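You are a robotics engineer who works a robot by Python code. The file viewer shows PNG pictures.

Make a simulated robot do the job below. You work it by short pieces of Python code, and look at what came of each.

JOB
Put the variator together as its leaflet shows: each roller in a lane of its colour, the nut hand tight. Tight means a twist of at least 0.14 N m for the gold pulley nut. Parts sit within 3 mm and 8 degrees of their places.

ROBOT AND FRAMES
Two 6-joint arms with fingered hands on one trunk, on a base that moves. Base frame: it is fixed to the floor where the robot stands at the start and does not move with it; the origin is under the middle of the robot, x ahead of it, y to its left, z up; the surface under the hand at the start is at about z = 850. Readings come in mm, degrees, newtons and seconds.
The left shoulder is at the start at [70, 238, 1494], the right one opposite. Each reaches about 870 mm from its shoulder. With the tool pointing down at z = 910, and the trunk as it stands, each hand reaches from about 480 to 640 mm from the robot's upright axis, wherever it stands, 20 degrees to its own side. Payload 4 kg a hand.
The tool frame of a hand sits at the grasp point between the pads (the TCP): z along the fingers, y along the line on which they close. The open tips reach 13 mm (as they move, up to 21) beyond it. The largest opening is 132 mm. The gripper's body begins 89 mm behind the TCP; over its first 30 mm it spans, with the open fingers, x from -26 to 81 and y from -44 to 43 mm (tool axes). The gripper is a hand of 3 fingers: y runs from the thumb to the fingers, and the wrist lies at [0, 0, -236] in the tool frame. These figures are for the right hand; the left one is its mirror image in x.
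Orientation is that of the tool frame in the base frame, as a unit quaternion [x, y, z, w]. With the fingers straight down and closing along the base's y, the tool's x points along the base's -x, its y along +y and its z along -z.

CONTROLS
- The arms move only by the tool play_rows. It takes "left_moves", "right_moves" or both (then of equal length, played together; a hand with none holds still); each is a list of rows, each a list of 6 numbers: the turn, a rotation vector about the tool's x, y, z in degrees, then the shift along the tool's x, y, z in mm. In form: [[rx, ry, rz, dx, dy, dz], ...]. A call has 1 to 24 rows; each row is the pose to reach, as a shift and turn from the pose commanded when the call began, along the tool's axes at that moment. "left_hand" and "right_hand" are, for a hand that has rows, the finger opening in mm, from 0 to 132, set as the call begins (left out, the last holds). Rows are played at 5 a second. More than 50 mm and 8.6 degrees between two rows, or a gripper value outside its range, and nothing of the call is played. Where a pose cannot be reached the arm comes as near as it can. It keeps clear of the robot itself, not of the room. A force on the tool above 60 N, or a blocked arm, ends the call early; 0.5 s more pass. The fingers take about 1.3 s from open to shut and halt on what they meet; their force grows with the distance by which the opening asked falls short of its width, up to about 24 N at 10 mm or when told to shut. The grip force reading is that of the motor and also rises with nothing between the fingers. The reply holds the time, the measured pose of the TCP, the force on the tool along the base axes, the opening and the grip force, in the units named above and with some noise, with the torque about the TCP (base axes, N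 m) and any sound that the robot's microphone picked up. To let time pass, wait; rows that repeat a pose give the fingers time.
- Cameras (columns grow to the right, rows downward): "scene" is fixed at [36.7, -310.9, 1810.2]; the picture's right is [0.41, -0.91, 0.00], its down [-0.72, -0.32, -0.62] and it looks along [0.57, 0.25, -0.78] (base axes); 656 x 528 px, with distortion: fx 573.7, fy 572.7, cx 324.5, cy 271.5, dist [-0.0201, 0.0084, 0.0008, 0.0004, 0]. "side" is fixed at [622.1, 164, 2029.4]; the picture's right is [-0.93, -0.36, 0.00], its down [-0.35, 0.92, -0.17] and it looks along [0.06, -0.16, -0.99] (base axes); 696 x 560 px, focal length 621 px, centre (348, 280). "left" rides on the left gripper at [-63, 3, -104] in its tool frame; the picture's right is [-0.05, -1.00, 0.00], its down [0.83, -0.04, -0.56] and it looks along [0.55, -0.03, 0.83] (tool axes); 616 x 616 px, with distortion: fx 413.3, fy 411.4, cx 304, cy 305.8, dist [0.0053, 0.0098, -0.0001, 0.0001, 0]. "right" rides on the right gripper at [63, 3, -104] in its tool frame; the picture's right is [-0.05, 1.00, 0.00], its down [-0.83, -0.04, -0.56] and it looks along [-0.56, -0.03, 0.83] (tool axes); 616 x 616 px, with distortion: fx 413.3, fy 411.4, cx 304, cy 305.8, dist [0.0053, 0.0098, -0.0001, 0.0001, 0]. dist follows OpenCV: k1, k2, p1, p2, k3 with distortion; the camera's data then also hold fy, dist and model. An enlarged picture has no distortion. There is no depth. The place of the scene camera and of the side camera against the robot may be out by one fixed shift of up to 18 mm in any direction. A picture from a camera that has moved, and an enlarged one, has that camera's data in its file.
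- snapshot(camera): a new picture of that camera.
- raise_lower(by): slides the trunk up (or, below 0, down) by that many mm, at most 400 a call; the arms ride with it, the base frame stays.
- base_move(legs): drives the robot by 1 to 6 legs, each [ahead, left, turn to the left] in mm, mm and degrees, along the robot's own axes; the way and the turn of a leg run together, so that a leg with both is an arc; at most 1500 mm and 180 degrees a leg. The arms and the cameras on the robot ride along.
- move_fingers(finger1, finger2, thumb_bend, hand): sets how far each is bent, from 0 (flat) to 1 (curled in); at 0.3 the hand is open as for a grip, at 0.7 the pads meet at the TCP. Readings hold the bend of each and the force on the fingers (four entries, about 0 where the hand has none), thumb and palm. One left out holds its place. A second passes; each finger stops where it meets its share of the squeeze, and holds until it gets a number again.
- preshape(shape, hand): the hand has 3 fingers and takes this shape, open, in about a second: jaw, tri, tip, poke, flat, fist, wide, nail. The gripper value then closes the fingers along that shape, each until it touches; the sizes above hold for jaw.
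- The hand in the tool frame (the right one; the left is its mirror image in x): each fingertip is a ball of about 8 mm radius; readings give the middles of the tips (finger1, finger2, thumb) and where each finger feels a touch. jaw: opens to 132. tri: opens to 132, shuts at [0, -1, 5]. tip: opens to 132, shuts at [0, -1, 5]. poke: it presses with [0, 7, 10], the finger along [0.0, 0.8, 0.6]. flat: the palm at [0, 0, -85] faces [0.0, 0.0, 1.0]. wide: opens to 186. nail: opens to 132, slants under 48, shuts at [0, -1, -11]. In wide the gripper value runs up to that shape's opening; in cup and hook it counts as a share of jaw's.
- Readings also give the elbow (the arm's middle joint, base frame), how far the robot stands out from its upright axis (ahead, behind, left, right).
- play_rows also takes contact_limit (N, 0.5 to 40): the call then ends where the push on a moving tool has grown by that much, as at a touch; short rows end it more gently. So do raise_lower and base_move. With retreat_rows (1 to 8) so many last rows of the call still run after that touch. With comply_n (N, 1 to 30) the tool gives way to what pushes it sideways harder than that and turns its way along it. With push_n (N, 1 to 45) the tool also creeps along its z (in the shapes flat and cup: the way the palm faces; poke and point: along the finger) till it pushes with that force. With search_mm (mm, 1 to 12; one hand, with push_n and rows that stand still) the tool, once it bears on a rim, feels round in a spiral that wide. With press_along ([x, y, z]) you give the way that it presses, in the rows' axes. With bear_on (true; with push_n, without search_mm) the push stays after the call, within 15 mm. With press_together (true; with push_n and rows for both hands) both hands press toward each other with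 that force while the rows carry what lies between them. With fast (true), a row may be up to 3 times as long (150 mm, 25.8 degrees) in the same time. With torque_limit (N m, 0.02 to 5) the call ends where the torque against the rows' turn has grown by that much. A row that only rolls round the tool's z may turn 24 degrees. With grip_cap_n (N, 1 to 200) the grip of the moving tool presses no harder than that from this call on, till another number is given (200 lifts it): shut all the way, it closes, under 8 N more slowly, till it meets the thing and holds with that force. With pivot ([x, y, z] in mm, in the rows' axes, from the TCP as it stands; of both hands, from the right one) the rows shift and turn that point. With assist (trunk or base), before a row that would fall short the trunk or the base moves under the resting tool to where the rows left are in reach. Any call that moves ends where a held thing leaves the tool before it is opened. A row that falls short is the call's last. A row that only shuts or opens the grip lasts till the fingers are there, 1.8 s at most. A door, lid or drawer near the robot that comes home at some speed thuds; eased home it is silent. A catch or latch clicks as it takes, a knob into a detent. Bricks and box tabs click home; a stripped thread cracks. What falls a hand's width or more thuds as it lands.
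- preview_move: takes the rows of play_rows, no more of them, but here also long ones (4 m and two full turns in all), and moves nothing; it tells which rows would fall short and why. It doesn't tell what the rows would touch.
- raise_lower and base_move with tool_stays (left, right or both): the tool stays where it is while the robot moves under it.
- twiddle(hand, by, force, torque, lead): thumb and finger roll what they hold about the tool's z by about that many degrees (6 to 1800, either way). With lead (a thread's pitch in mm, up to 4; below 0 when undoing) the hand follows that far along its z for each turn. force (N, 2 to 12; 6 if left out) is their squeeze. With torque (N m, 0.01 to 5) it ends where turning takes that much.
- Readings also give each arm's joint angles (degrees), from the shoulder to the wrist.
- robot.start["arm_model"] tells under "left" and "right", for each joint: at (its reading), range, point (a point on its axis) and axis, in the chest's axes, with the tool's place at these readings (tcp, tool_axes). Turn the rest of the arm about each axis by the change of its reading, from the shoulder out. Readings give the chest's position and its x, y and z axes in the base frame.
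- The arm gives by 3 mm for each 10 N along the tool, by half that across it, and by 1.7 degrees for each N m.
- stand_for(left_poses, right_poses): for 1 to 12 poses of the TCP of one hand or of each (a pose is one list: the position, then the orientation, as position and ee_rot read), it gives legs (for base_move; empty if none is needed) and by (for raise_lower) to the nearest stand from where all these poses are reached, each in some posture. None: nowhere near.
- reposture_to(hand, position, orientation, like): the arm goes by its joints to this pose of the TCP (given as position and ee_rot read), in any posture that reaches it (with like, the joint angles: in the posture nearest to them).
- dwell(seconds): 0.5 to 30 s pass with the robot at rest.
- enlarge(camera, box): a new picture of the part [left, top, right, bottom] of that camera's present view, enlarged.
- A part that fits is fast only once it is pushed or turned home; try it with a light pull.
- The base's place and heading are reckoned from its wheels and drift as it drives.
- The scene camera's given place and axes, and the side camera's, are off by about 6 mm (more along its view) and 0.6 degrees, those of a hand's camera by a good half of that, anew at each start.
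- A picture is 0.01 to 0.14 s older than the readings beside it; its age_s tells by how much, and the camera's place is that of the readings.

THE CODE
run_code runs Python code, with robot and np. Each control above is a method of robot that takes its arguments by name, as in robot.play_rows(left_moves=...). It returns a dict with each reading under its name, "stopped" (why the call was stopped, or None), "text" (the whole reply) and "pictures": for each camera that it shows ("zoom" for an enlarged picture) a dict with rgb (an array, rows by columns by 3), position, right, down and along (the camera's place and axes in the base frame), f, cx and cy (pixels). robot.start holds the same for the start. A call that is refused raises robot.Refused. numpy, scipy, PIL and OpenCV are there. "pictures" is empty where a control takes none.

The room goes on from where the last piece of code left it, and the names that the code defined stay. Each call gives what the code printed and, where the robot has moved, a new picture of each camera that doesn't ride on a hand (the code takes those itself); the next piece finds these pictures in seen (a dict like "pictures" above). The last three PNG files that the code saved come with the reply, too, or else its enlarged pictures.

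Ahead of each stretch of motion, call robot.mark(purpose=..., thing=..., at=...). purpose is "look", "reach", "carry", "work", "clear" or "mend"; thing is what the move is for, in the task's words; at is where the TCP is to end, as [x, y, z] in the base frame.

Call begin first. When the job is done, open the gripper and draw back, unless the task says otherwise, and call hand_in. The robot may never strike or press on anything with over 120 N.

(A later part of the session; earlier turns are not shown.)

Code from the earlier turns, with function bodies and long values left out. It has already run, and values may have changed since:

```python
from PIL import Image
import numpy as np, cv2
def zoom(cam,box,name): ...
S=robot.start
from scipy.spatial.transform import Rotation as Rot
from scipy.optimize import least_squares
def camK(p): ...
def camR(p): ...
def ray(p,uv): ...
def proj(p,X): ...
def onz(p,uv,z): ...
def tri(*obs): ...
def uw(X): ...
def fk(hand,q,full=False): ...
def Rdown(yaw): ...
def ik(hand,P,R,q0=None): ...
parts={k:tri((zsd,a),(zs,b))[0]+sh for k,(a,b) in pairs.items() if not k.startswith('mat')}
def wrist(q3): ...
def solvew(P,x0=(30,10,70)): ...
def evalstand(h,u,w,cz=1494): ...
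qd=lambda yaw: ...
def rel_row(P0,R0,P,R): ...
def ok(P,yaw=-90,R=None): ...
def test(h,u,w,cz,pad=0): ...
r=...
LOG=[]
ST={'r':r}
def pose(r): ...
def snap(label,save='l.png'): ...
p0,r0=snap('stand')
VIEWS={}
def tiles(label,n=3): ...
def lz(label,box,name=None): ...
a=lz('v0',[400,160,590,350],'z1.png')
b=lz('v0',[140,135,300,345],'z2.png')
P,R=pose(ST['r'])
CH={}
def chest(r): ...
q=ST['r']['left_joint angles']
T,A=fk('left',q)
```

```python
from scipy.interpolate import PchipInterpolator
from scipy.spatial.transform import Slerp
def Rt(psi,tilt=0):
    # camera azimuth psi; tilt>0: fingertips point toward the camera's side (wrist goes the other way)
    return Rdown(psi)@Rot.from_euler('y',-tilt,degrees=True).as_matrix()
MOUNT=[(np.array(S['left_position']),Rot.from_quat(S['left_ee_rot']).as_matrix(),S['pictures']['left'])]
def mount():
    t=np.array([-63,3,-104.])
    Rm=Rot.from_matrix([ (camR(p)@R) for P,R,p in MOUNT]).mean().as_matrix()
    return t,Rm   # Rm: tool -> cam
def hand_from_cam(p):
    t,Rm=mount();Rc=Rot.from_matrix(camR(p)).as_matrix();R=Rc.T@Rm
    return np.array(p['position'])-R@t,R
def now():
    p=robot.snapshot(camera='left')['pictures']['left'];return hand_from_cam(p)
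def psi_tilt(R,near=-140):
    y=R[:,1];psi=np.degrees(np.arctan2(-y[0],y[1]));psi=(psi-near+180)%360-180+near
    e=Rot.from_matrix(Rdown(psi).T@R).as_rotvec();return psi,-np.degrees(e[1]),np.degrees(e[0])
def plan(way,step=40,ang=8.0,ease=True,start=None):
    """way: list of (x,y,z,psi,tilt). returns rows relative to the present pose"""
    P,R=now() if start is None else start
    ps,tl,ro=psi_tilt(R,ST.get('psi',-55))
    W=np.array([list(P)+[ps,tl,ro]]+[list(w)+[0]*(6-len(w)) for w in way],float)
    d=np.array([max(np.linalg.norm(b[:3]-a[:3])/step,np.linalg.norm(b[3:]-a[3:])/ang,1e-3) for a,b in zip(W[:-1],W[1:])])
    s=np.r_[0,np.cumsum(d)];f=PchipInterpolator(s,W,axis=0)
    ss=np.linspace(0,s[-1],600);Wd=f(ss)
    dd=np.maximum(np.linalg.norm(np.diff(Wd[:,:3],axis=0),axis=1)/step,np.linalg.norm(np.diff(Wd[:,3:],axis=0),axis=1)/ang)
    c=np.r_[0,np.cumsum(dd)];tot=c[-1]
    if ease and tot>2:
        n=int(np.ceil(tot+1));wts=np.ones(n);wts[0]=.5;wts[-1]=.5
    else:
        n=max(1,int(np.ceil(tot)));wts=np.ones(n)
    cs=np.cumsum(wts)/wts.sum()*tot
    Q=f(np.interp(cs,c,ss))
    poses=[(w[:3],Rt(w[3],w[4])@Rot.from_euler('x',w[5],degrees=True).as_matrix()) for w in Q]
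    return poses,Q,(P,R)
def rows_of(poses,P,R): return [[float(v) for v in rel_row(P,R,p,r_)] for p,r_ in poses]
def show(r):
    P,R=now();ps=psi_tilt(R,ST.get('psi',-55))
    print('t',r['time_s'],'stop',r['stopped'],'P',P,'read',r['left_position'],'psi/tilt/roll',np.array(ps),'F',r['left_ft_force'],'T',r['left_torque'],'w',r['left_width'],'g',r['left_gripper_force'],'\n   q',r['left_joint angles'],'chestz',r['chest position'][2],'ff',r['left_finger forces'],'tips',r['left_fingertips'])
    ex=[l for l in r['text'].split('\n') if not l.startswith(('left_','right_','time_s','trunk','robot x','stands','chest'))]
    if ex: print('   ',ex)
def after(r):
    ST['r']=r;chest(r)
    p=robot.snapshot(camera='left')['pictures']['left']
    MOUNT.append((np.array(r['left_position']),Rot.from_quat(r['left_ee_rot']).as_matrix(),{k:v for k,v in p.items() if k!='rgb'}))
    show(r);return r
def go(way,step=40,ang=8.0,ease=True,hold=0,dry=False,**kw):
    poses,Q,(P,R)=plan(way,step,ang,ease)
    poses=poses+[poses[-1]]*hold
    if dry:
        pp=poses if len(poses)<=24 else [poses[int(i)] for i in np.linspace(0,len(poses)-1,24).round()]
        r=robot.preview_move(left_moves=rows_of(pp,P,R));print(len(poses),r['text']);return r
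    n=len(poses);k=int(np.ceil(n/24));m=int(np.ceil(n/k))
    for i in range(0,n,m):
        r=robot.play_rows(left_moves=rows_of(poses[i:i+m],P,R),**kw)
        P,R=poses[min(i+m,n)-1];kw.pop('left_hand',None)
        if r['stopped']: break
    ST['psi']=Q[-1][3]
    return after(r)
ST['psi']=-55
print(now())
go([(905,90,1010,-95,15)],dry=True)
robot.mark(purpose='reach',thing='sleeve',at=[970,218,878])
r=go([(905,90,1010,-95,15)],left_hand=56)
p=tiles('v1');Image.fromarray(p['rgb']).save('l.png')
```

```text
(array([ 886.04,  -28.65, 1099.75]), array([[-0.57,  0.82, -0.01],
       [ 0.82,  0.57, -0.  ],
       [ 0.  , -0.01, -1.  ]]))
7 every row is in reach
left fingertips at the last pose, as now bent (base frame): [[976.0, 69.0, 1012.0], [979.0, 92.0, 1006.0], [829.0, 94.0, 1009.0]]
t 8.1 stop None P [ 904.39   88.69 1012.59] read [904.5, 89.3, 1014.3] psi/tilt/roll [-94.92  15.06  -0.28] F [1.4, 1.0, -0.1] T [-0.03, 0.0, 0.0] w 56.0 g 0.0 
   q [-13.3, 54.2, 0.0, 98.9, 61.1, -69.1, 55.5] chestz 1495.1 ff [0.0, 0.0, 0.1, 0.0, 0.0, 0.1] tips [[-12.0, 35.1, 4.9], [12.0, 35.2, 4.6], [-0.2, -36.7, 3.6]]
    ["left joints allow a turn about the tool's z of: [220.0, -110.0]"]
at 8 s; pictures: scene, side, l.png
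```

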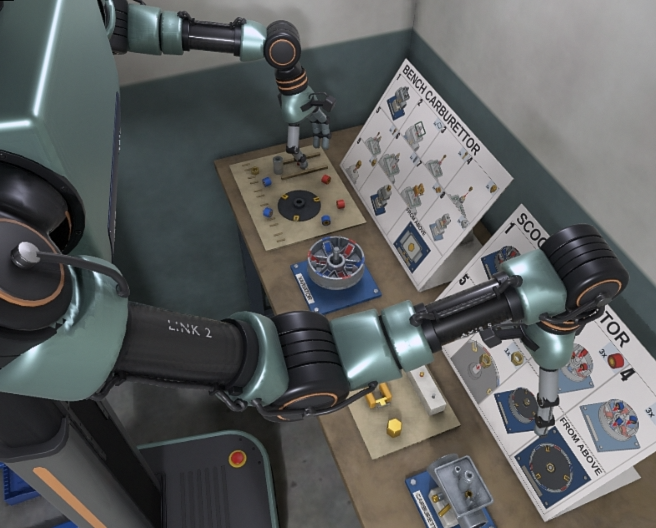

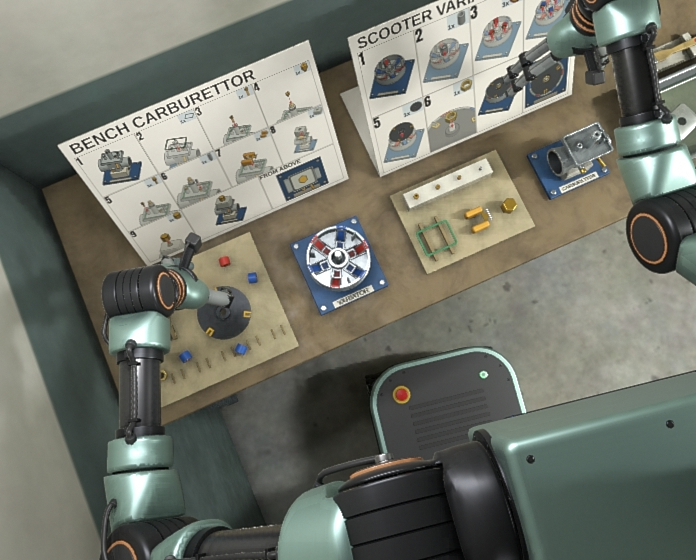

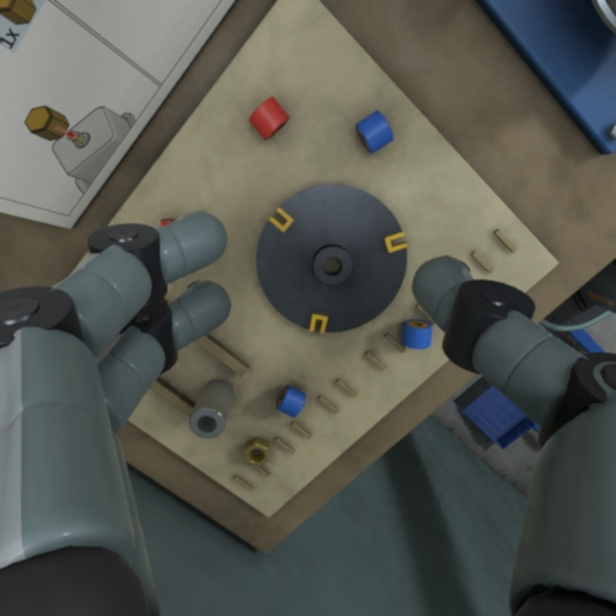

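```python
CMD={'P':np.array([905,90,1010.]),'R':Rt(-95,15)}
VIEWS['v1']['cmd']=(CMD['P'].copy(),CMD['R'].copy());VIEWS['v0']['cmd']=hand_from_cam(VIEWS['v0']['full'])
print('elbow',ST['r']['left_elbow'],uw(ST['r']['left_elbow']))
p1=VIEWS['v1']['full']
print('table corner',uw(onz(p1,(262,552),841)),'mat',uw(onz(p1,(270,516),845)))
def toolcam(p,dt=np.zeros(3)):
    t,Rm=mount();q=dict(p);q['position']=t+dt;q['right'],q['down'],q['along']=Rm;return q
def onx(p,uv,x):
    o,v=ray(p,uv);return o+v*(x-o[0])/v[0]
tc=toolcam(p1)
print(proj(tc,ST['r']['left_fingertips']))
print('f1 tip',onx(tc,(200,238),-12),'dip',onx(tc,(125,240),-22),'pip',onx(tc,(22,308),-23))
print('th tip',onx(tc,(440,285),0),'dip',onx(tc,(497,300),-11),'pip',onx(tc,(625,375),-12))
fa=lz('v1',[70,185,250,365],'z1.png');fb=lz('v1',[400,230,580,410],'z2.png')
def elbow_u(P,R,q0=None):
    Pc=CH['R'].T@(np.array(P)-CH['p']);q,e=ik('left',Pc,CH['R'].T@R,ST['r']['left_joint angles'] if q0 is None else q0)
    T,A,pts=fk('left',q,True);return q,round(e,1),uw(CH['p']+CH['R']@pts[3]),uw(CH['p']+CH['R']@pts[5])
for w_ in [(905,90,1010,-95,15),(970,218,930,-135,0),(970,218,878,-135,0),(945,268,855,-135,0),(945,268,900,-135,0),(916,222,900,-135,0),(1016,178,858,-135,0),(940,150,950,-135,0),(880,100,990,-135,0)]:
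    print(w_,*elbow_u(w_[:3],Rt(*w_[3:])))
```

```text
elbow [740.9, 416.8, 1305.4] [ 818.62  229.17 1305.4 ]
table corner [948.71 397.9  841.  ] mat [909.05 422.76 845.  ]
[[182.17 238.48]
 [190.14 308.4 ]
 [423.85 286.96]]
f1 tip [-12.    30.23   5.78] dip [-22.    40.95 -18.66] pip [-23.    46.84 -47.96]
th tip [  0.   -42.24   5.57] dip [-11.   -46.59 -19.67] pip [-12.   -59.95 -46.26]
(905, 90, 1010, -95, 15) [-11.78  52.42   0.    96.91  60.35 -70.23  53.74] 0.0 [ 812.69  232.06 1297.9 ] [ 750.4   536.95 1238.26]
(970, 218, 930, -135, 0) [ -8.2   49.49   0.    73.22  52.62 -71.23  -3.07] 0.0 [ 800.65  240.61 1285.06] [ 840.02  531.72 1166.32]
(970, 218, 878, -135, 0) [ -1.7   41.93   0.    60.71  46.46 -67.08 -10.45] 0.0 [ 767.49  257.84 1256.19] [ 840.02  531.73 1114.32]
(945, 268, 855, -135, 0) [-10.77  43.97   0.    62.33  51.63 -60.43 -11.42] 0.0 [ 782.27  223.41 1263.19] [ 857.7   478.69 1091.33]
(945, 268, 900, -135, 0) [-18.14  51.6    0.    73.81  57.16 -62.41  -3.93] 0.0 [ 814.02  209.02 1296.85] [ 857.7   478.69 1136.33]
(916, 222, 900, -135, 0) [-16.29  46.68   0.    80.48  49.16 -67.35   2.85] 0.0 [ 796.19  206.38 1275.9 ] [ 804.67  490.71 1136.32]
(1016, 178, 858, -135, 0) [ 22.75  34.93   0.    29.02  36.8  -61.75 -24.3 ] 0.0 [ 718.29  357.   1264.77] [ 844.26  592.54 1094.32]
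(940, 150, 950, -135, 0) [ -3.79  43.34   0.    81.76  44.   -80.28   4.6 ] 0.0 [ 774.72  250.65 1260.85] [ 770.73  558.59 1186.32]
(880, 100, 990, -135, 0) [ -4.82  38.77   0.    97.49  38.6  -91.06  15.01] 0.0 [ 756.75  241.65 1243.9 ] [ 692.95  551.52 1226.32]
at 8 s; pictures: z1.png, z2.png
```

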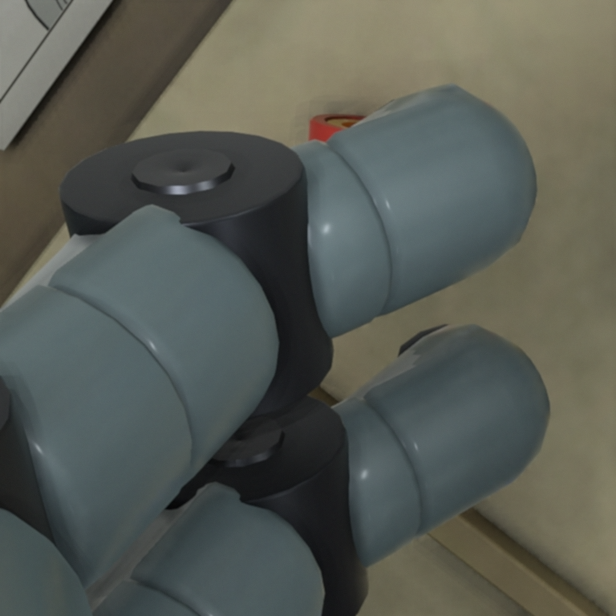

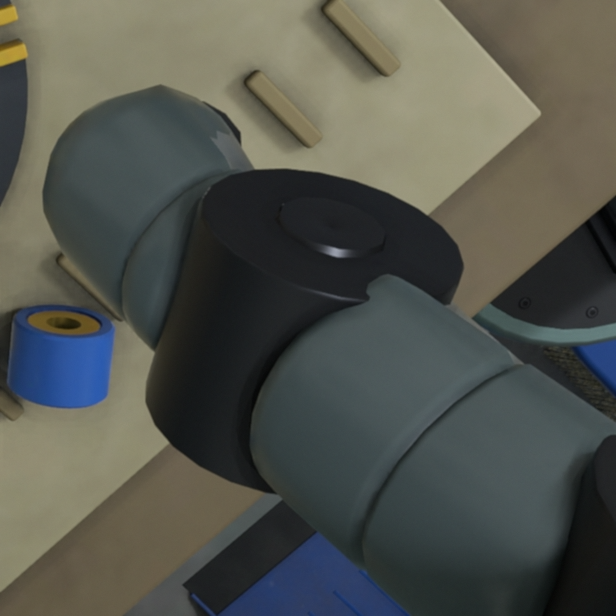

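```python
CAL={'dt':np.array([0,5.3,0.]),'dr':np.zeros(3)}
def recam(p,P,R,cal=None):
    cal=CAL if cal is None else cal
    t,Rm=mount();q=dict(p);q['position']=P+R@(t+cal['dt'])
    Rc=Rot.from_rotvec(cal['dr']).as_matrix()@Rm@R.T
    q['right'],q['down'],q['along']=Rc;return q
zs1=lz('v1',[170,365,320,480],'z1.png')
c1=recam(VIEWS['v1']['full'],*VIEWS['v1']['cmd']);c0_=recam(VIEWS['v0']['full'],*VIEWS['v0']['cmd'])
print('hub',tri((c1,(332,265)),(c0_,(208.7,261.8))))
print('sleeve top',onz(c1,(207,422),886))
def go(way,step=40,ang=8.0,ease=True,hold=0,dry=False,**kw):
    poses,Q,(P,R)=plan(way,step,ang,ease,start=(CMD['P'],CMD['R']))
    poses=poses+[poses[-1]]*hold
    if dry:
        pp=poses if len(poses)<=24 else [poses[int(i)] for i in np.linspace(0,len(poses)-1,24).round()]
        r=robot.preview_move(left_moves=rows_of(pp,P,R));print(len(poses),r['text'].split('\nleft fingertips')[0]);return r['text'].startswith('every')
    n=len(poses);k=int(np.ceil(n/24));m=int(np.ceil(n/k))
    for i in range(0,n,m):
        r=robot.play_rows(left_moves=rows_of(poses[i:i+m],P,R),**kw)
        P,R=poses[min(i+m,n)-1];kw.pop('left_hand',None)
        if r['stopped']: break
    ST['psi']=Q[-1][3]
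    if r['stopped']: P,R=pose(r);ST['psi']=psi_tilt(R,ST['psi'])[0]
    CMD['P'],CMD['R']=np.array(P),np.array(R)
    return after(r)
def view(label,save='l.png'):
    p=tiles(label);VIEWS[label]['cmd']=(CMD['P'].copy(),CMD['R'].copy())
    if save: Image.fromarray(p['rgb']).save(save)
    return p
X=onz(c1,(207,422),886)
w_=[(X[0]-12,X[1]-22,955,-135,3),(X[0],X[1],925,-145,0)]
if go(w_,dry=True):
    r=go(w_);view('v2')
```

```text
hub (array([890.02, 116.07, 867.46]), [1.0, 1.0])
sleeve top [978.83 217.38 886.  ]
8 every row is in reach
t 10.2 stop None P [976.44 218.05 927.84] read [977.7, 216.7, 928.3] psi/tilt/roll [-145.31   -0.4    -0.05] F [0.5, -0.1, -0.3] T [0.03, 0.0, -0.01] w 56.0 g 0.1 
   q [-7.5, 49.5, 0.0, 72.4, 52.3, -71.1, -13.9] chestz 1495.1 ff [0.0, 0.0, 0.0, 0.1, 0.0, 0.0] tips [[-12.0, 35.1, 4.9], [12.0, 35.2, 4.6], [-0.2, -36.7, 3.6]]
    ["left joints allow a turn about the tool's z of: [150.0, -180.0]"]
at 10 s; pictures: scene, side, z1.png, l.png
```

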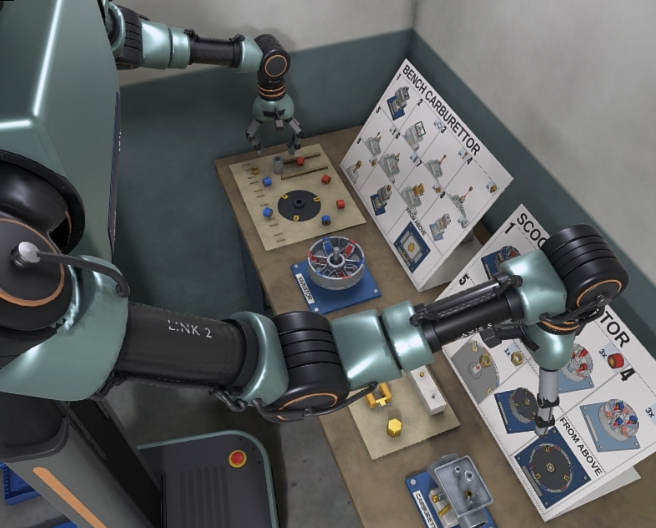

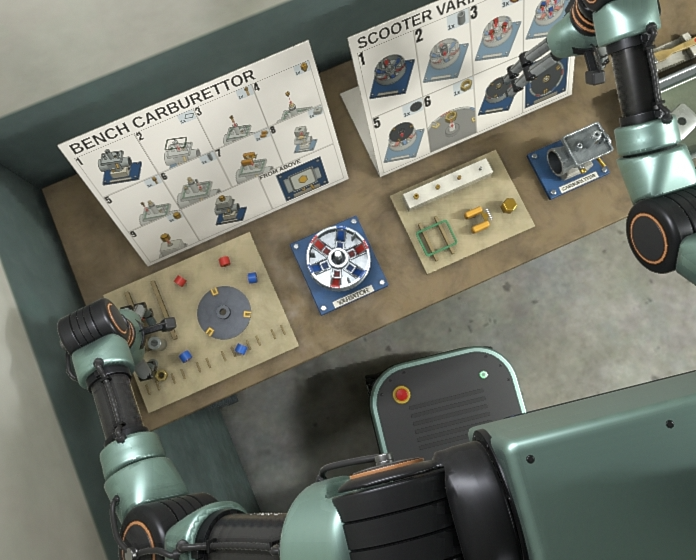

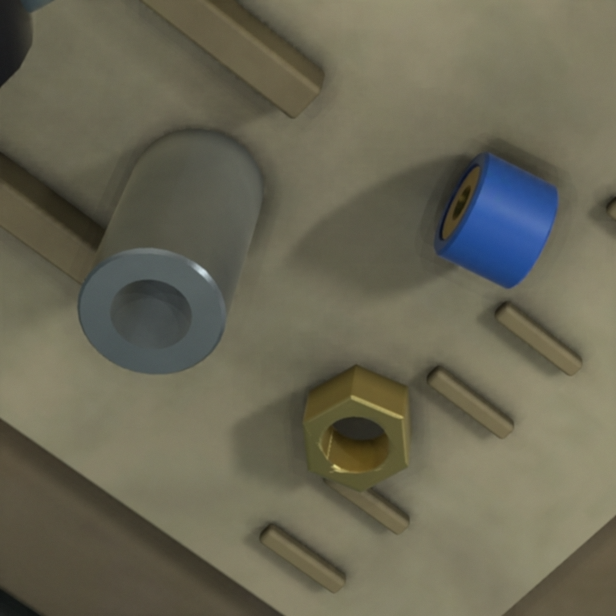

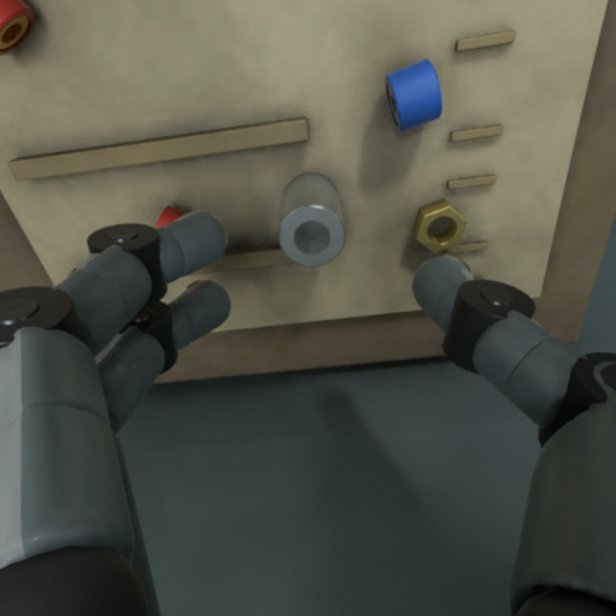

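```python
from scipy.ndimage import map_coordinates, gaussian_filter
from PIL import ImageDraw
FM=1200.;CM=900.;NM=1800
def mosaic(label):
    V=VIEWS[label]
    if 'mos' in V: return V['mos']
    img=np.zeros((NM,NM,3),np.float32);wt=np.zeros((NM,NM),np.float32)
    for t in V['tiles']:
        s=FM/t['f'];A=np.array([[s,0,CM-s*t['cx']],[0,s,CM-s*t['cy']]])
        h,w=t['rgb'].shape[:2];yy,xx=np.mgrid[:h,:w];m=np.minimum(np.minimum(xx,w-1-xx),np.minimum(yy,h-1-yy)).astype(np.float32)**2
        mm=cv2.warpAffine(m,A,(NM,NM));img+=cv2.warpAffine(t['rgb'].astype(np.float32),A,(NM,NM),flags=cv2.INTER_CUBIC,borderMode=cv2.BORDER_REPLICATE)*mm[...,None];wt+=mm
    img=np.clip(img/np.maximum(wt,1e-6)[...,None],0,255).astype(np.uint8)
    V['mos']={'rgb':img,'f':FM,'cx':CM,'cy':CM,**{k:V['full'][k] for k in('position','right','down','along')}}
    return V['mos']
def n2m(uv):
    p=VIEWS['v0']['full'];xy=cv2.undistortPoints(np.array([[uv]],float),camK(p),np.array(p['dist']))[0,0];return xy*FM+CM
def crop(img,c,half,name=None,pts=(),scale=None,size=600):
    x0,y0=int(c[0]-half),int(c[1]-half);s=size/(2*half)
    im=Image.fromarray(img).crop((x0,y0,x0+2*half,y0+2*half)).resize((size,size),Image.BICUBIC);d=ImageDraw.Draw(im)
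    for P_,col in pts:
        for u,v in np.atleast_2d(P_):
            x,y=(u-x0+.5)*s-.5,(v-y0+.5)*s-.5;d.ellipse([x-1,y-1,x+1,y+1],fill=col)
    if name: im.save(name)
    return im
def sheet(ims,name,cols=3):
    w,h=ims[0].size;rows=(len(ims)+cols-1)//cols;o=Image.new('RGB',(w*cols,h*rows))
    for i,im in enumerate(ims): o.paste(im,((i%cols)*w,(i//cols)*h))
    o.save(name)
def edge_search(img,pts,nrm,L,sm=1.0):
    ts=np.arange(-L,L+.01,.5);P_=pts[:,None,:]+nrm[:,None,:]*ts[None,:,None];tg=np.c_[-nrm[:,1],nrm[:,0]]
    prof=0
    for o in(-1.5,0,1.5):
        Q=P_+tg[:,None,:]*o
        prof=prof+np.stack([map_coordinates(img[...,c],[Q[...,1],Q[...,0]],order=1,output=np.float32) for c in range(3)],-1)/3
    g=np.linalg.norm(gaussian_filter(prof,(0,sm*2,0),order=(0,1,0)),axis=-1)*2
    i=np.argmax(g[:,1:-1],1)+1;k=np.arange(len(i));a_,b_,c_=g[k,i-1],g[k,i],g[k,i+1]
    off=np.clip(.5*(a_-c_)/np.minimum(a_-2*b_+c_,-1e-6),-1,1)
    t=ts[i]+off*.5
    return pts+nrm*t[:,None],b_
def circ_edges(img,c,rad,a0,a1,L=10,n=40):
    an=np.radians(np.linspace(a0,a1,n));nr=np.c_[np.cos(an),np.sin(an)]
    return edge_search(img,np.array(c)+nr*rad,nr,L)
ims=[]
TIPS=[('v0',0,(62,234),84,-110,50),('v0',1,(82,302),78,-70,40),('v0',2,(566,293),88,130,270),
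      ('v2',0,(200,238),80,-70,70),('v2',1,(205,306),72,-70,70),('v2',2,(441,285),80,130,250)]
E=[]
for lab,i,uv,rad,a0,a1 in TIPS:
    m_=mosaic(lab);c=n2m(uv);e,g=circ_edges(m_['rgb'],c,rad,a0,a1,L=14);E.append(e)
    ims.append(crop(m_['rgb'],c,130,pts=[(e,'red')],size=400))
sheet(ims,'z1.png')
```

```text
at 10 s; pictures: z1.png
```

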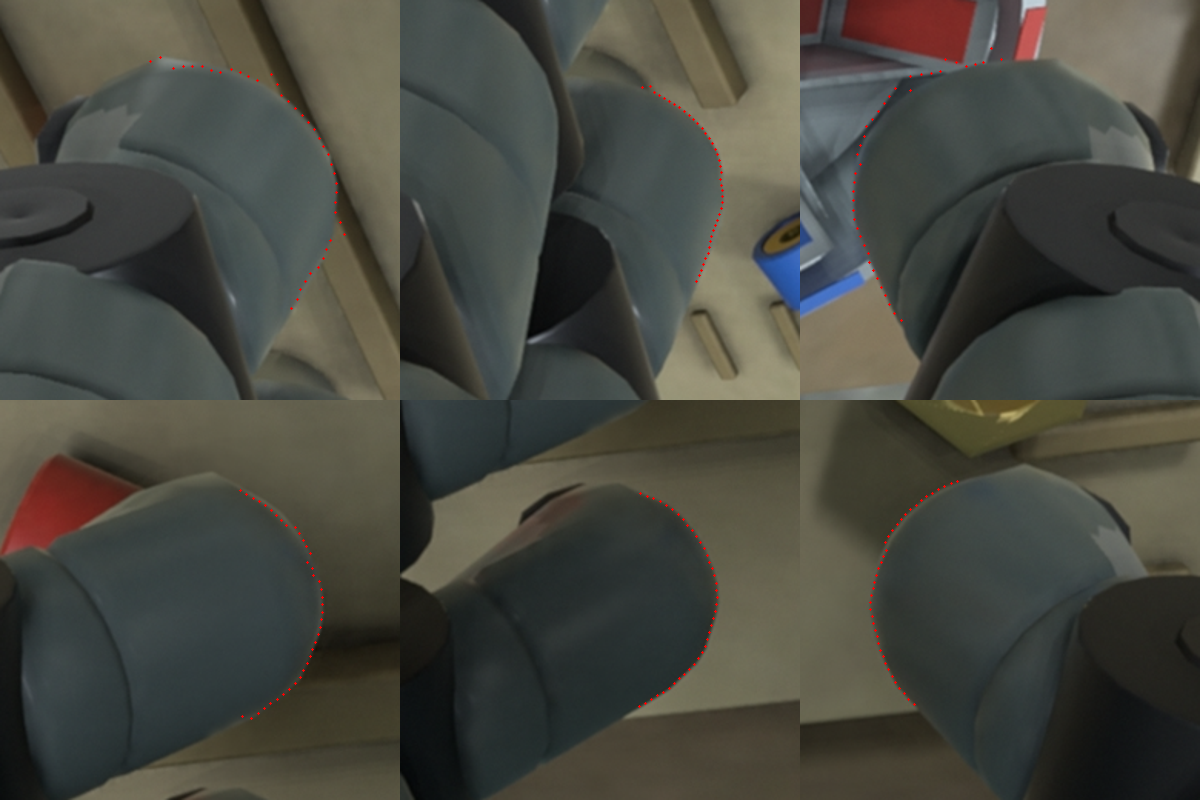

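```python
def tipres(dt,dr,rf,rt):
    t,Rm=mount();Rc=Rot.from_rotvec(dr).as_matrix()@Rm;out=[]
    for (lab,i,*_),e in zip(TIPS,E):
        c=np.array(VIEWS[lab]['r']['left_fingertips'][i])-(t+dt)
        v=np.c_[(e-CM)/FM,np.ones(len(e))]@Rc;v/=np.linalg.norm(v,axis=1)[:,None]
        out.append(np.linalg.norm(np.cross(v,c),axis=1)-(rt if i==2 else rf))
    return out
def f(x): return np.r_[np.concatenate(tipres(x[:3],x[3:6],x[6],x[7]))/.3/3,x[3:6]/np.radians(.3),x[:3]/5,(x[6]-8)/.5,(x[7]-8.5)/1]
s=least_squares(f,[0,5,0,0,0,0,8,8.5],loss='soft_l1');print(s.x[:3],np.degrees(s.x[3:6]),s.x[6:]);print([np.round([np.median(r_),r_.std()],2) for r_ in tipres(s.x[:3],s.x[3:6],s.x[6],s.x[7])])
CAL={'dt':s.x[:3].copy(),'dr':s.x[3:6].copy()}
def cam(label,cal=None): return recam(mosaic(label),*VIEWS[label].get('fit',VIEWS[label]['cmd']),cal)
def ortho(label,z,box,res=3):
    c=cam(label);x=np.arange(box[0],box[2],1/res);y=np.arange(box[3],box[1],-1/res)
    X,Y=np.meshgrid(x,y);Pc=(np.stack([X,Y,np.full_like(X,z)],-1)-c['position'])@camR(c).T
    return cv2.remap(c['rgb'],(Pc[...,0]/Pc[...,2]*FM+CM).astype(np.float32),(Pc[...,1]/Pc[...,2]*FM+CM).astype(np.float32),cv2.INTER_LINEAR)
sheet([Image.fromarray(ortho(l,852,[740,0,1120,340],1.6)) for l in['v0','v1','v2']],'z1.png')
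```

```text
[-0.76  5.48 -0.25] [ 0.52 -0.12 -0.07] [7.56 8.66]
[array([-0.12,  0.55]), array([-0.13,  0.62]), array([0.26, 0.55]), array([-0.02,  0.3 ]), array([0.05, 0.32]), array([-0.23,  0.22])]
at 10 s; pictures: z1.png
```

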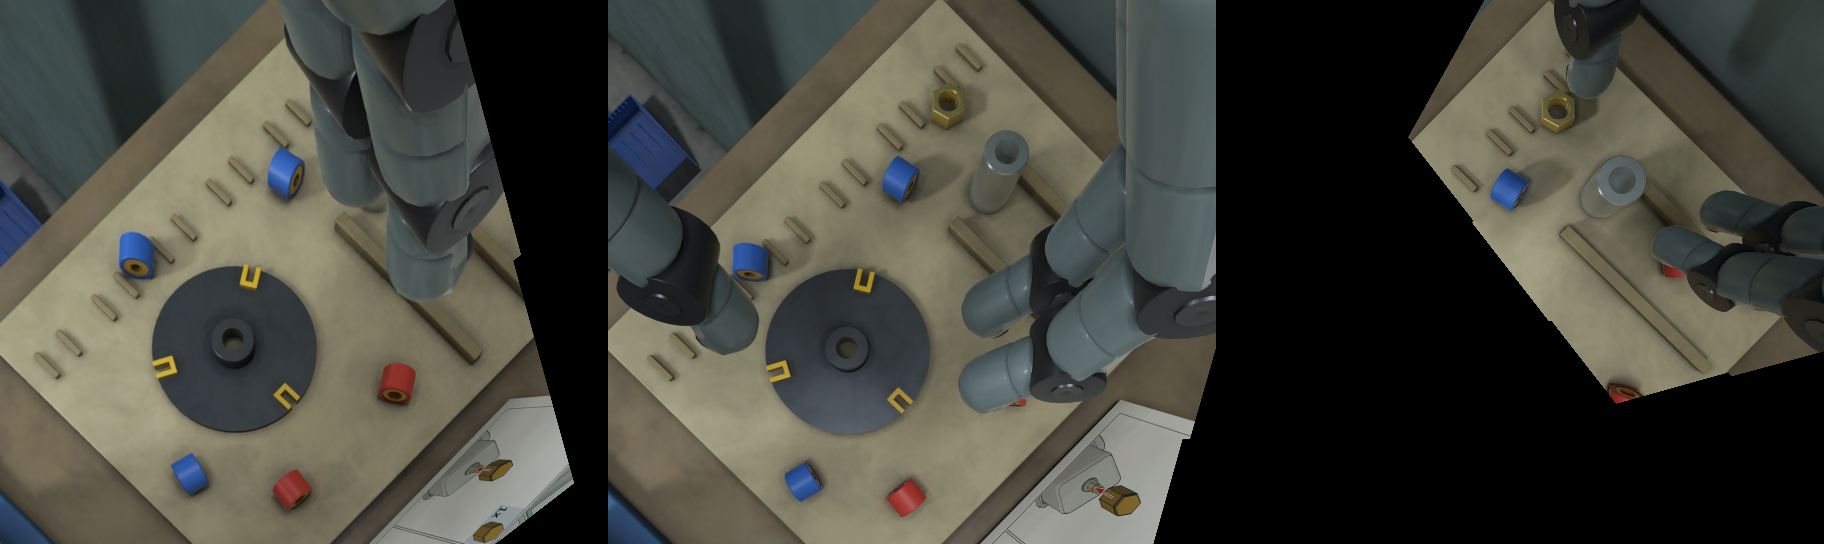

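```python
def o2w(u,v,off=608): return np.array([740+(u-off)/1.6,340-v/1.6])
FEAT={'s1':(o2w(660,367),852,'v0 v1'),'s2':(o2w(683,345),852,'v0 v1'),'s5':(o2w(797,229),852,'v0 v1'),'s6':(o2w(833,194),852,'v0 v1'),
's7':(o2w(854,172),852,'v0 v1 v2'),'s8':(o2w(889,137),852,'v0 v1 v2'),'s9':(o2w(911,114),852,'v0 v1 v2'),
'g1':(o2w(864,280),855,'v0 v1'),'g2':(o2w(778,372),855,'v0 v1'),'g3':(o2w(900,400),855,'v0 v1'),'bar':(o2w(957,227),854,'v0 v1 v2'),'matc':(o2w(940,1),850,'v1 v2'),
'matd':(o2w(604,335),850,'v0 v1')}
FP={k:np.r_[v[0],v[1]] for k,v in FEAT.items()}
def patch(lab,X,half,res=6):
    im=ortho(lab,X[2],[X[0]-half,X[1]-half,X[0]+half,X[1]+half],res).astype(np.float32)
    n=int(2*half*res);im=im[:n,:n]
    return gaussian_filter(im,(1.5,1.5,0))-gaussian_filter(im,(14,14,0))
def match(k,ref,lab,half=11,srch=7,res=6):
    X=FP[k];T=patch(ref,X,half);I=patch(lab,X,half+srch)
    c=cv2.matchTemplate(I,T,cv2.TM_CCOEFF_NORMED);j,i=np.unravel_index(c.argmax(),c.shape)
    d=np.array([i/res-srch,-(j/res-srch),0]);return proj(cam(lab),X+d)[0],c.max(),d
OBS=[]
for k,(xy,z_,vs) in FEAT.items():
    OBS.append((k,'v1',proj(cam('v1'),FP[k])[0]))
    for lab in vs.split():
        if lab!='v1':
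            uv,sc,d=match(k,'v1',lab);print(k,lab,round(float(sc),2),d)
            if sc>.5: OBS.append((k,lab,uv))
def fit_circle_img(lab,X,rad,L=8,a0=0,a1=360,n=48,iters=3,fixr=False,img=None,c=None):
    c=cam(lab) if c is None else c;X=np.array(X,float)
    for it in range(iters):
        an=np.radians(np.linspace(a0,a1,n,endpoint=False));D=np.c_[np.cos(an),np.sin(an),0*an]
        pts=proj(c,X+rad*D);tg=proj(c,X+rad*D+.01*np.c_[-D[:,1],D[:,0],0*an])-pts;nr=np.c_[tg[:,1],-tg[:,0]];nr/=np.linalg.norm(nr,axis=1)[:,None]
        e,g=edge_search(c['rgb'],pts,nr,L if it==0 else max(3,L/2))
        W=np.array([onz(c,u,X[2]) for u in e])[:,:2]
        s=least_squares(lambda x:np.linalg.norm(W-x[:2],axis=1)-(rad if fixr else x[2]),[X[0],X[1],rad],loss='cauchy',f_scale=.15)
        X[:2]=s.x[:2];rad=rad if fixr else s.x[2]
    return X,rad,e,np.median(abs(s.fun))
ims=[]
for lab,uv in [('v1',(207,422)),('v2',(311.5,236))]:
    X=onz(cam(lab),n2m(uv),891);X,rad,e,er=fit_circle_img(lab,X,11.5);print(lab,X,rad,er)
    OBS.append(('sleeve',lab,proj(cam(lab),X)[0]));FP['sleeve']=X;ims.append(crop(cam(lab)['rgb'],n2m(uv),130,pts=[(e,'red')],size=400))
sheet(ims,'z1.png')
```

```text
s1 v0 0.85 [-3.5   1.67  0.  ]
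s2 v0 0.69 [-3.5   1.67  0.  ]
s5 v0 0.88 [-3.33  1.5   0.  ]
s6 v0 0.89 [-3.33  1.33  0.  ]
s7 v0 0.91 [-3.5   1.33  0.  ]
s7 v2 0.59 [ 1.17 -4.    0.  ]
s8 v0 0.81 [-3.67  1.5   0.  ]
s8 v2 0.9 [ 1.17 -3.5   0.  ]
s9 v0 0.86 [-3.67  1.33  0.  ]
s9 v2 0.91 [ 1.17 -3.17  0.  ]
g1 v0 0.94 [-3.5   1.67  0.  ]
g2 v0 0.96 [-3.33  1.83  0.  ]
g3 v0 0.94 [-3.17  1.67  0.  ]
bar v0 0.8 [-3.    1.67  0.  ]
bar v2 0.61 [ 1.5  -3.83  0.  ]
matc v2 0.39 [-3.17 -6.33  0.  ]
matd v0 0.97 [-3.67  1.67  0.  ]
v1 [977.73 217.93 891.  ] 12.107254820940913 0.036821173955323694
v2 [979.46 215.57 891.  ] 12.003705033513546 0.0702719548387769
at 10 s; pictures: z1.png
```

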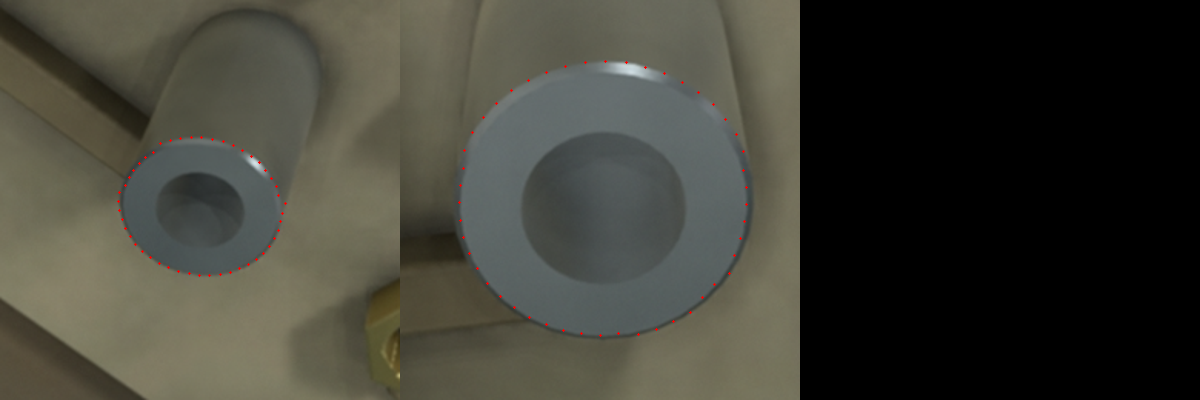

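```python
def BA(labs,OBS,FP,use_tips=True,verbose=True):
    keys=sorted({k for k,l,u in OBS if l in labs});nv=len(labs)
    def unpack(x):
        cal={'dt':x[:3],'dr':x[3:6]};off=x[8:14]
        ps={l:(VIEWS[l]['cmd'][0]+x[14+6*i:17+6*i],Rot.from_rotvec(x[17+6*i:20+6*i]).as_matrix()@VIEWS[l]['cmd'][1]) for i,l in enumerate(labs)}
        pts={k:x[14+6*nv+3*j:17+6*nv+3*j] for j,k in enumerate(keys)}
        return cal,off,ps,pts
    meas={l:[pose(VIEWS[l]['r']),hand_from_cam(VIEWS[l]['full'])] for l in labs}
    base={l:{k:v for k,v in mosaic(l).items() if k!='rgb'} for l in labs}
    def f(x,parts=False):
        cal,off,ps,pts=unpack(x);cs={l:recam(base[l],*ps[l],cal) for l in labs}
        ro=np.concatenate([(proj(cs[l],pts[k])[0]-u)/1.0 for k,l,u in OBS if l in labs])
        rp=[]
        for i,l in enumerate(labs):
            for P,R in meas[l]: rp+=list((ps[l][0]-P)/.9)+list(Rot.from_matrix(ps[l][1]@R.T).as_rotvec()/np.radians(.18))
            rp+=list((x[14+6*i:17+6*i]-off[:3])/1.2)+list((x[17+6*i:20+6*i]-off[3:])/np.radians(.3))
        zs_=np.array([pts[k][2] for k in keys if k[0]=='s' and k[1].isdigit()]);rz=(zs_-zs_.mean())/.3
        rt=np.concatenate(tipres(x[:3],x[3:6],x[6],x[7]))/.5/5
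        rc=np.r_[x[3:6]/np.radians(.35),x[:3]/5,(x[6]-8)/.5,(x[7]-8.5)/1]
        return (ro,np.array(rp),rz,rt,rc) if parts else np.r_[ro,rp,rz,rt,rc]
    x0=np.r_[CAL['dt'],CAL['dr'],7.6,8.6,np.zeros(6+6*nv),np.concatenate([FP[k] for k in keys])]
    s=least_squares(f,x0,loss='soft_l1',x_scale='jac')
    cal,off,ps,pts=unpack(s.x)
    cov=np.linalg.pinv(s.jac.T@s.jac);sd=np.sqrt(np.diag(cov))
    if verbose:
        print('dt',cal['dt'],'+-',sd[:3],'dr',np.degrees(cal['dr']),'+-',np.degrees(sd[3:6]),'rms',[round(float(np.sqrt((a**2).mean())),2) for a in f(s.x,True)])
        for i,l in enumerate(labs): print(l,'fit-cmd',s.x[14+6*i:17+6*i],np.degrees(s.x[17+6*i:20+6*i]),'meas-cmd',[m[0]-VIEWS[l]['cmd'][0] for m in meas[l]])
        for k in keys: print(k,pts[k])
    return cal,ps,pts
cal,psf,pts=BA(['v0','v1','v2'],OBS,FP)
```

```text
dt [-0.05  4.44 -0.66] +- [0.66 0.74 0.88] dr [0.09 0.18 0.  ] +- [0.18 0.19 0.19] rms [0.3, 0.53, 0.07, 0.21, 0.41]
v0 fit-cmd [ 0.11 -0.62  1.43] [-0.02 -0.19 -0.06] meas-cmd [array([-0.11, -1.55,  1.72]), array([ 0.08, -0.02, -0.04])]
v1 fit-cmd [-0.91 -0.95  3.24] [-0.05 -0.29  0.01] meas-cmd [array([-0.5, -0.7,  4.3]), array([-0.56, -1.38,  2.57])]
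v2 fit-cmd [-1.36 -0.3   2.88] [ 0.11 -0.35 -0.24] meas-cmd [array([-1.13, -0.68,  3.3 ]), array([-2.38,  0.67,  2.84])]
bar [957.53 193.46 861.18]
g1 [900.39 161.05 861.65]
g2 [847.59 104.39 861.96]
g3 [922.57  87.25 862.09]
matc [970.04 492.93 697.2 ]
matd [740.81 127.07 855.93]
s1 [774.97 107.53 857.96]
s2 [789.11 121.07 857.95]
s5 [859.28 192.46 857.94]
s6 [881.44 214.   857.93]
s7 [894.35 227.45 857.98]
s8 [915.91 249.21 857.94]
s9 [929.47 263.5  857.9 ]
sleeve [977.35 214.81 895.5 ]
at 10 s; pictures: none, as the robot has not moved
```

```python
CAL=cal;FP.update(pts)
for l in psf: VIEWS[l]['fit']=psf[l]
X,rad,e,er=fit_circle_img('v2',FP['sleeve'],11.6);print(X,rad,er);Xi,radi,e,er=fit_circle_img('v2',FP['sleeve'],6.6);print(Xi,radi,er)
CMD['P']=CMD['P']+[-1.1,-0.5,2.8];CMD['R']=Rot.from_rotvec(np.radians([0.05,-0.3,-0.15])).as_matrix()@CMD['R']
tgt=np.r_[Xi[:2],893]-Rt(-145)@[0,1.7,0]
print(tgt)
r=go([(*tgt,-145,0)],step=14)
def grip(w,cap=None,**kw):
    if cap is not None: kw['grip_cap_n']=cap
    r=robot.play_rows(left_moves=[[0,0,0,0,0,0]],left_hand=w,**kw);return after(r)
view('v3',None)
c=cam('v3');X3,rad,e,er=fit_circle_img('v3',Xi,radi,L=25);print('sleeve in tool',CMD['R'].T@(X3-CMD['P']),rad,er)
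```

```text
[977.4 214.8 895.5] 11.846137625735855 0.06728079183527402
[977.78 215.11 895.5 ] 6.631038447288706 0.008593789384895523
[976.8  216.51 893.  ]
t 11.5 stop None P [978.45 216.39 893.59] read [976.7, 215.6, 893.0] psi/tilt/roll [-144.78   -0.17   -0.05] F [0.8, 0.7, 0.8] T [0.04, 0.01, 0.0] w 56.0 g 0.0 
   q [-3.1, 44.3, 0.0, 64.3, 48.2, -68.8, -18.3] chestz 1495.1 ff [0.1, 0.0, 0.1, 0.0, 0.0, 0.0] tips [[-12.0, 35.1, 4.9], [12.0, 35.2, 4.6], [-0.2, -36.7, 3.6]]
    ["left joints allow a turn about the tool's z of: [150.0, -190.0]"]
sleeve in tool [-0.43  1.27 -2.5 ] 6.592189476504498 0.017979096253636584
at 11 s; pictures: scene, side, 277_zoom.png, 278_zoom.png, 279_zoom.png
```

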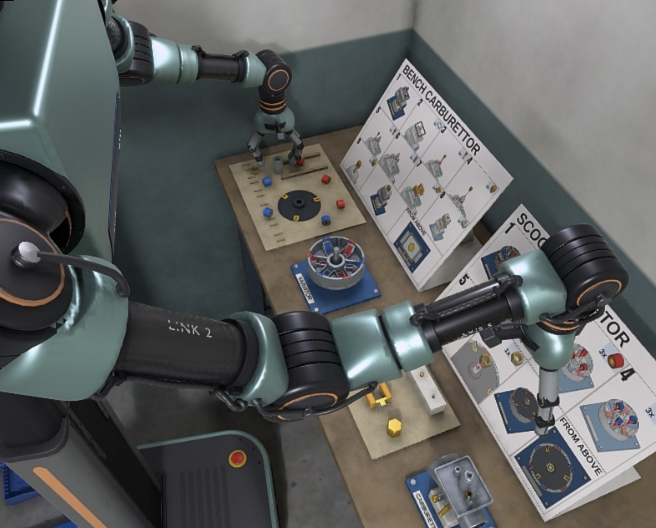

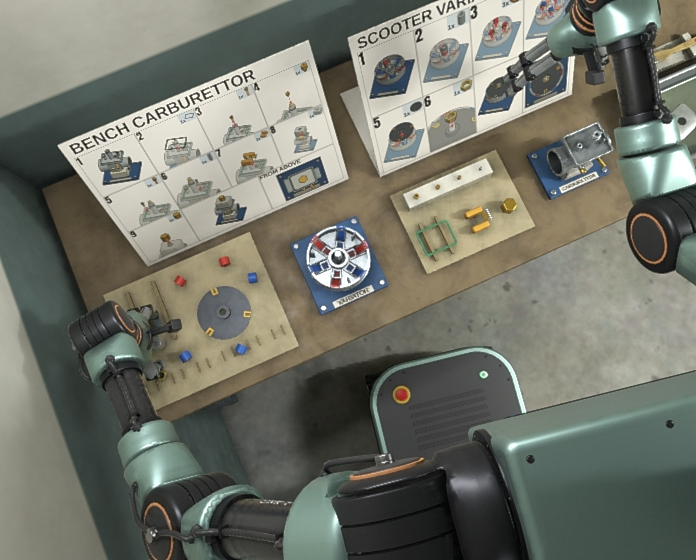

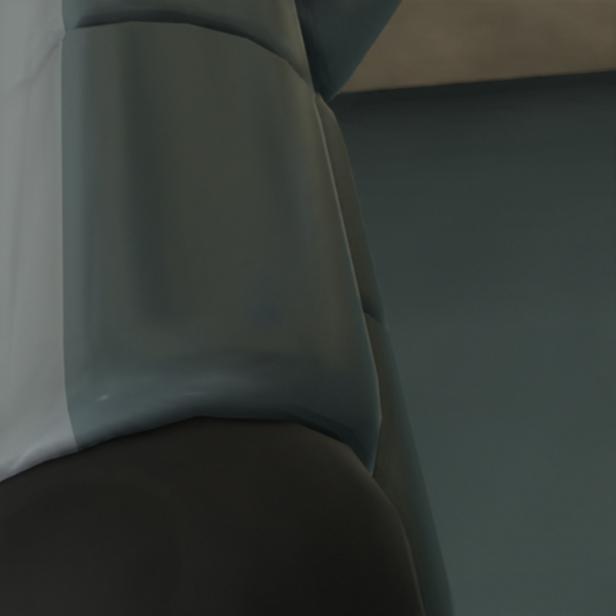

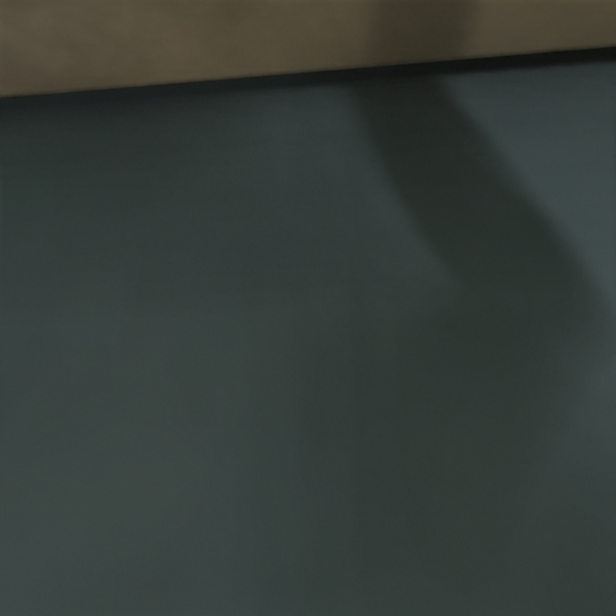

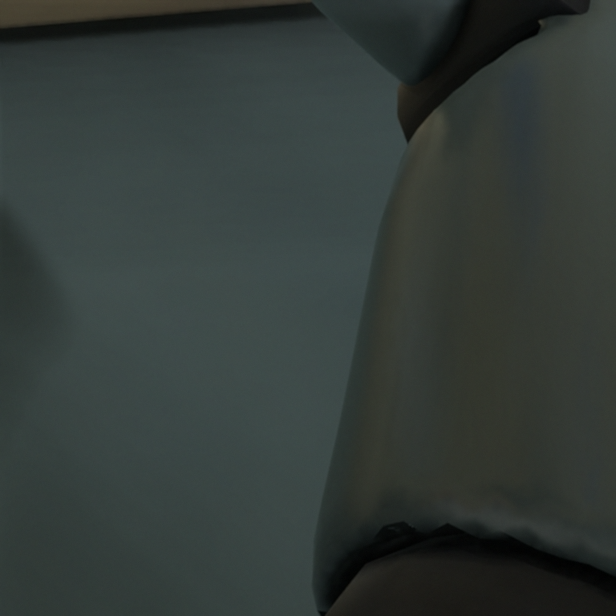

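```python
r=grip(0,10)
view('v4')
c=cam('v4');X4,rad,e,er=fit_circle_img('v4',Xi,radi,L=25);print('sleeve in tool',CMD['R'].T@(X4-CMD['P']),rad,er)
crop(c['rgb'],proj(c,X4)[0],350,'z1.png',pts=[(e,'red')]);
```

```text
t 13.6 stop None P [978.78 216.58 893.44] read [977.0, 215.8, 892.8] psi/tilt/roll [-144.75   -0.22   -0.04] F [0.3, 0.6, 0.6] T [0.0, 0.01, -0.01] w 16.5 g 7.4 
   q [-3.1, 44.3, 0.0, 64.3, 48.1, -68.8, -18.3] chestz 1495.0 ff [3.6, 2.3, 0.1, 0.0, 5.8, 0.1] tips [[-11.0, 16.2, 5.2], [12.0, 14.9, 5.1], [-0.4, -15.9, 3.7]]
    ["left joints allow a turn about the tool's z of: [150.0, -190.0]"]
sleeve in tool [-0.58  1.84 -2.5 ] 6.628106074894604 0.022286584484979333
at 14 s; pictures: scene, side, l.png, z1.png
```

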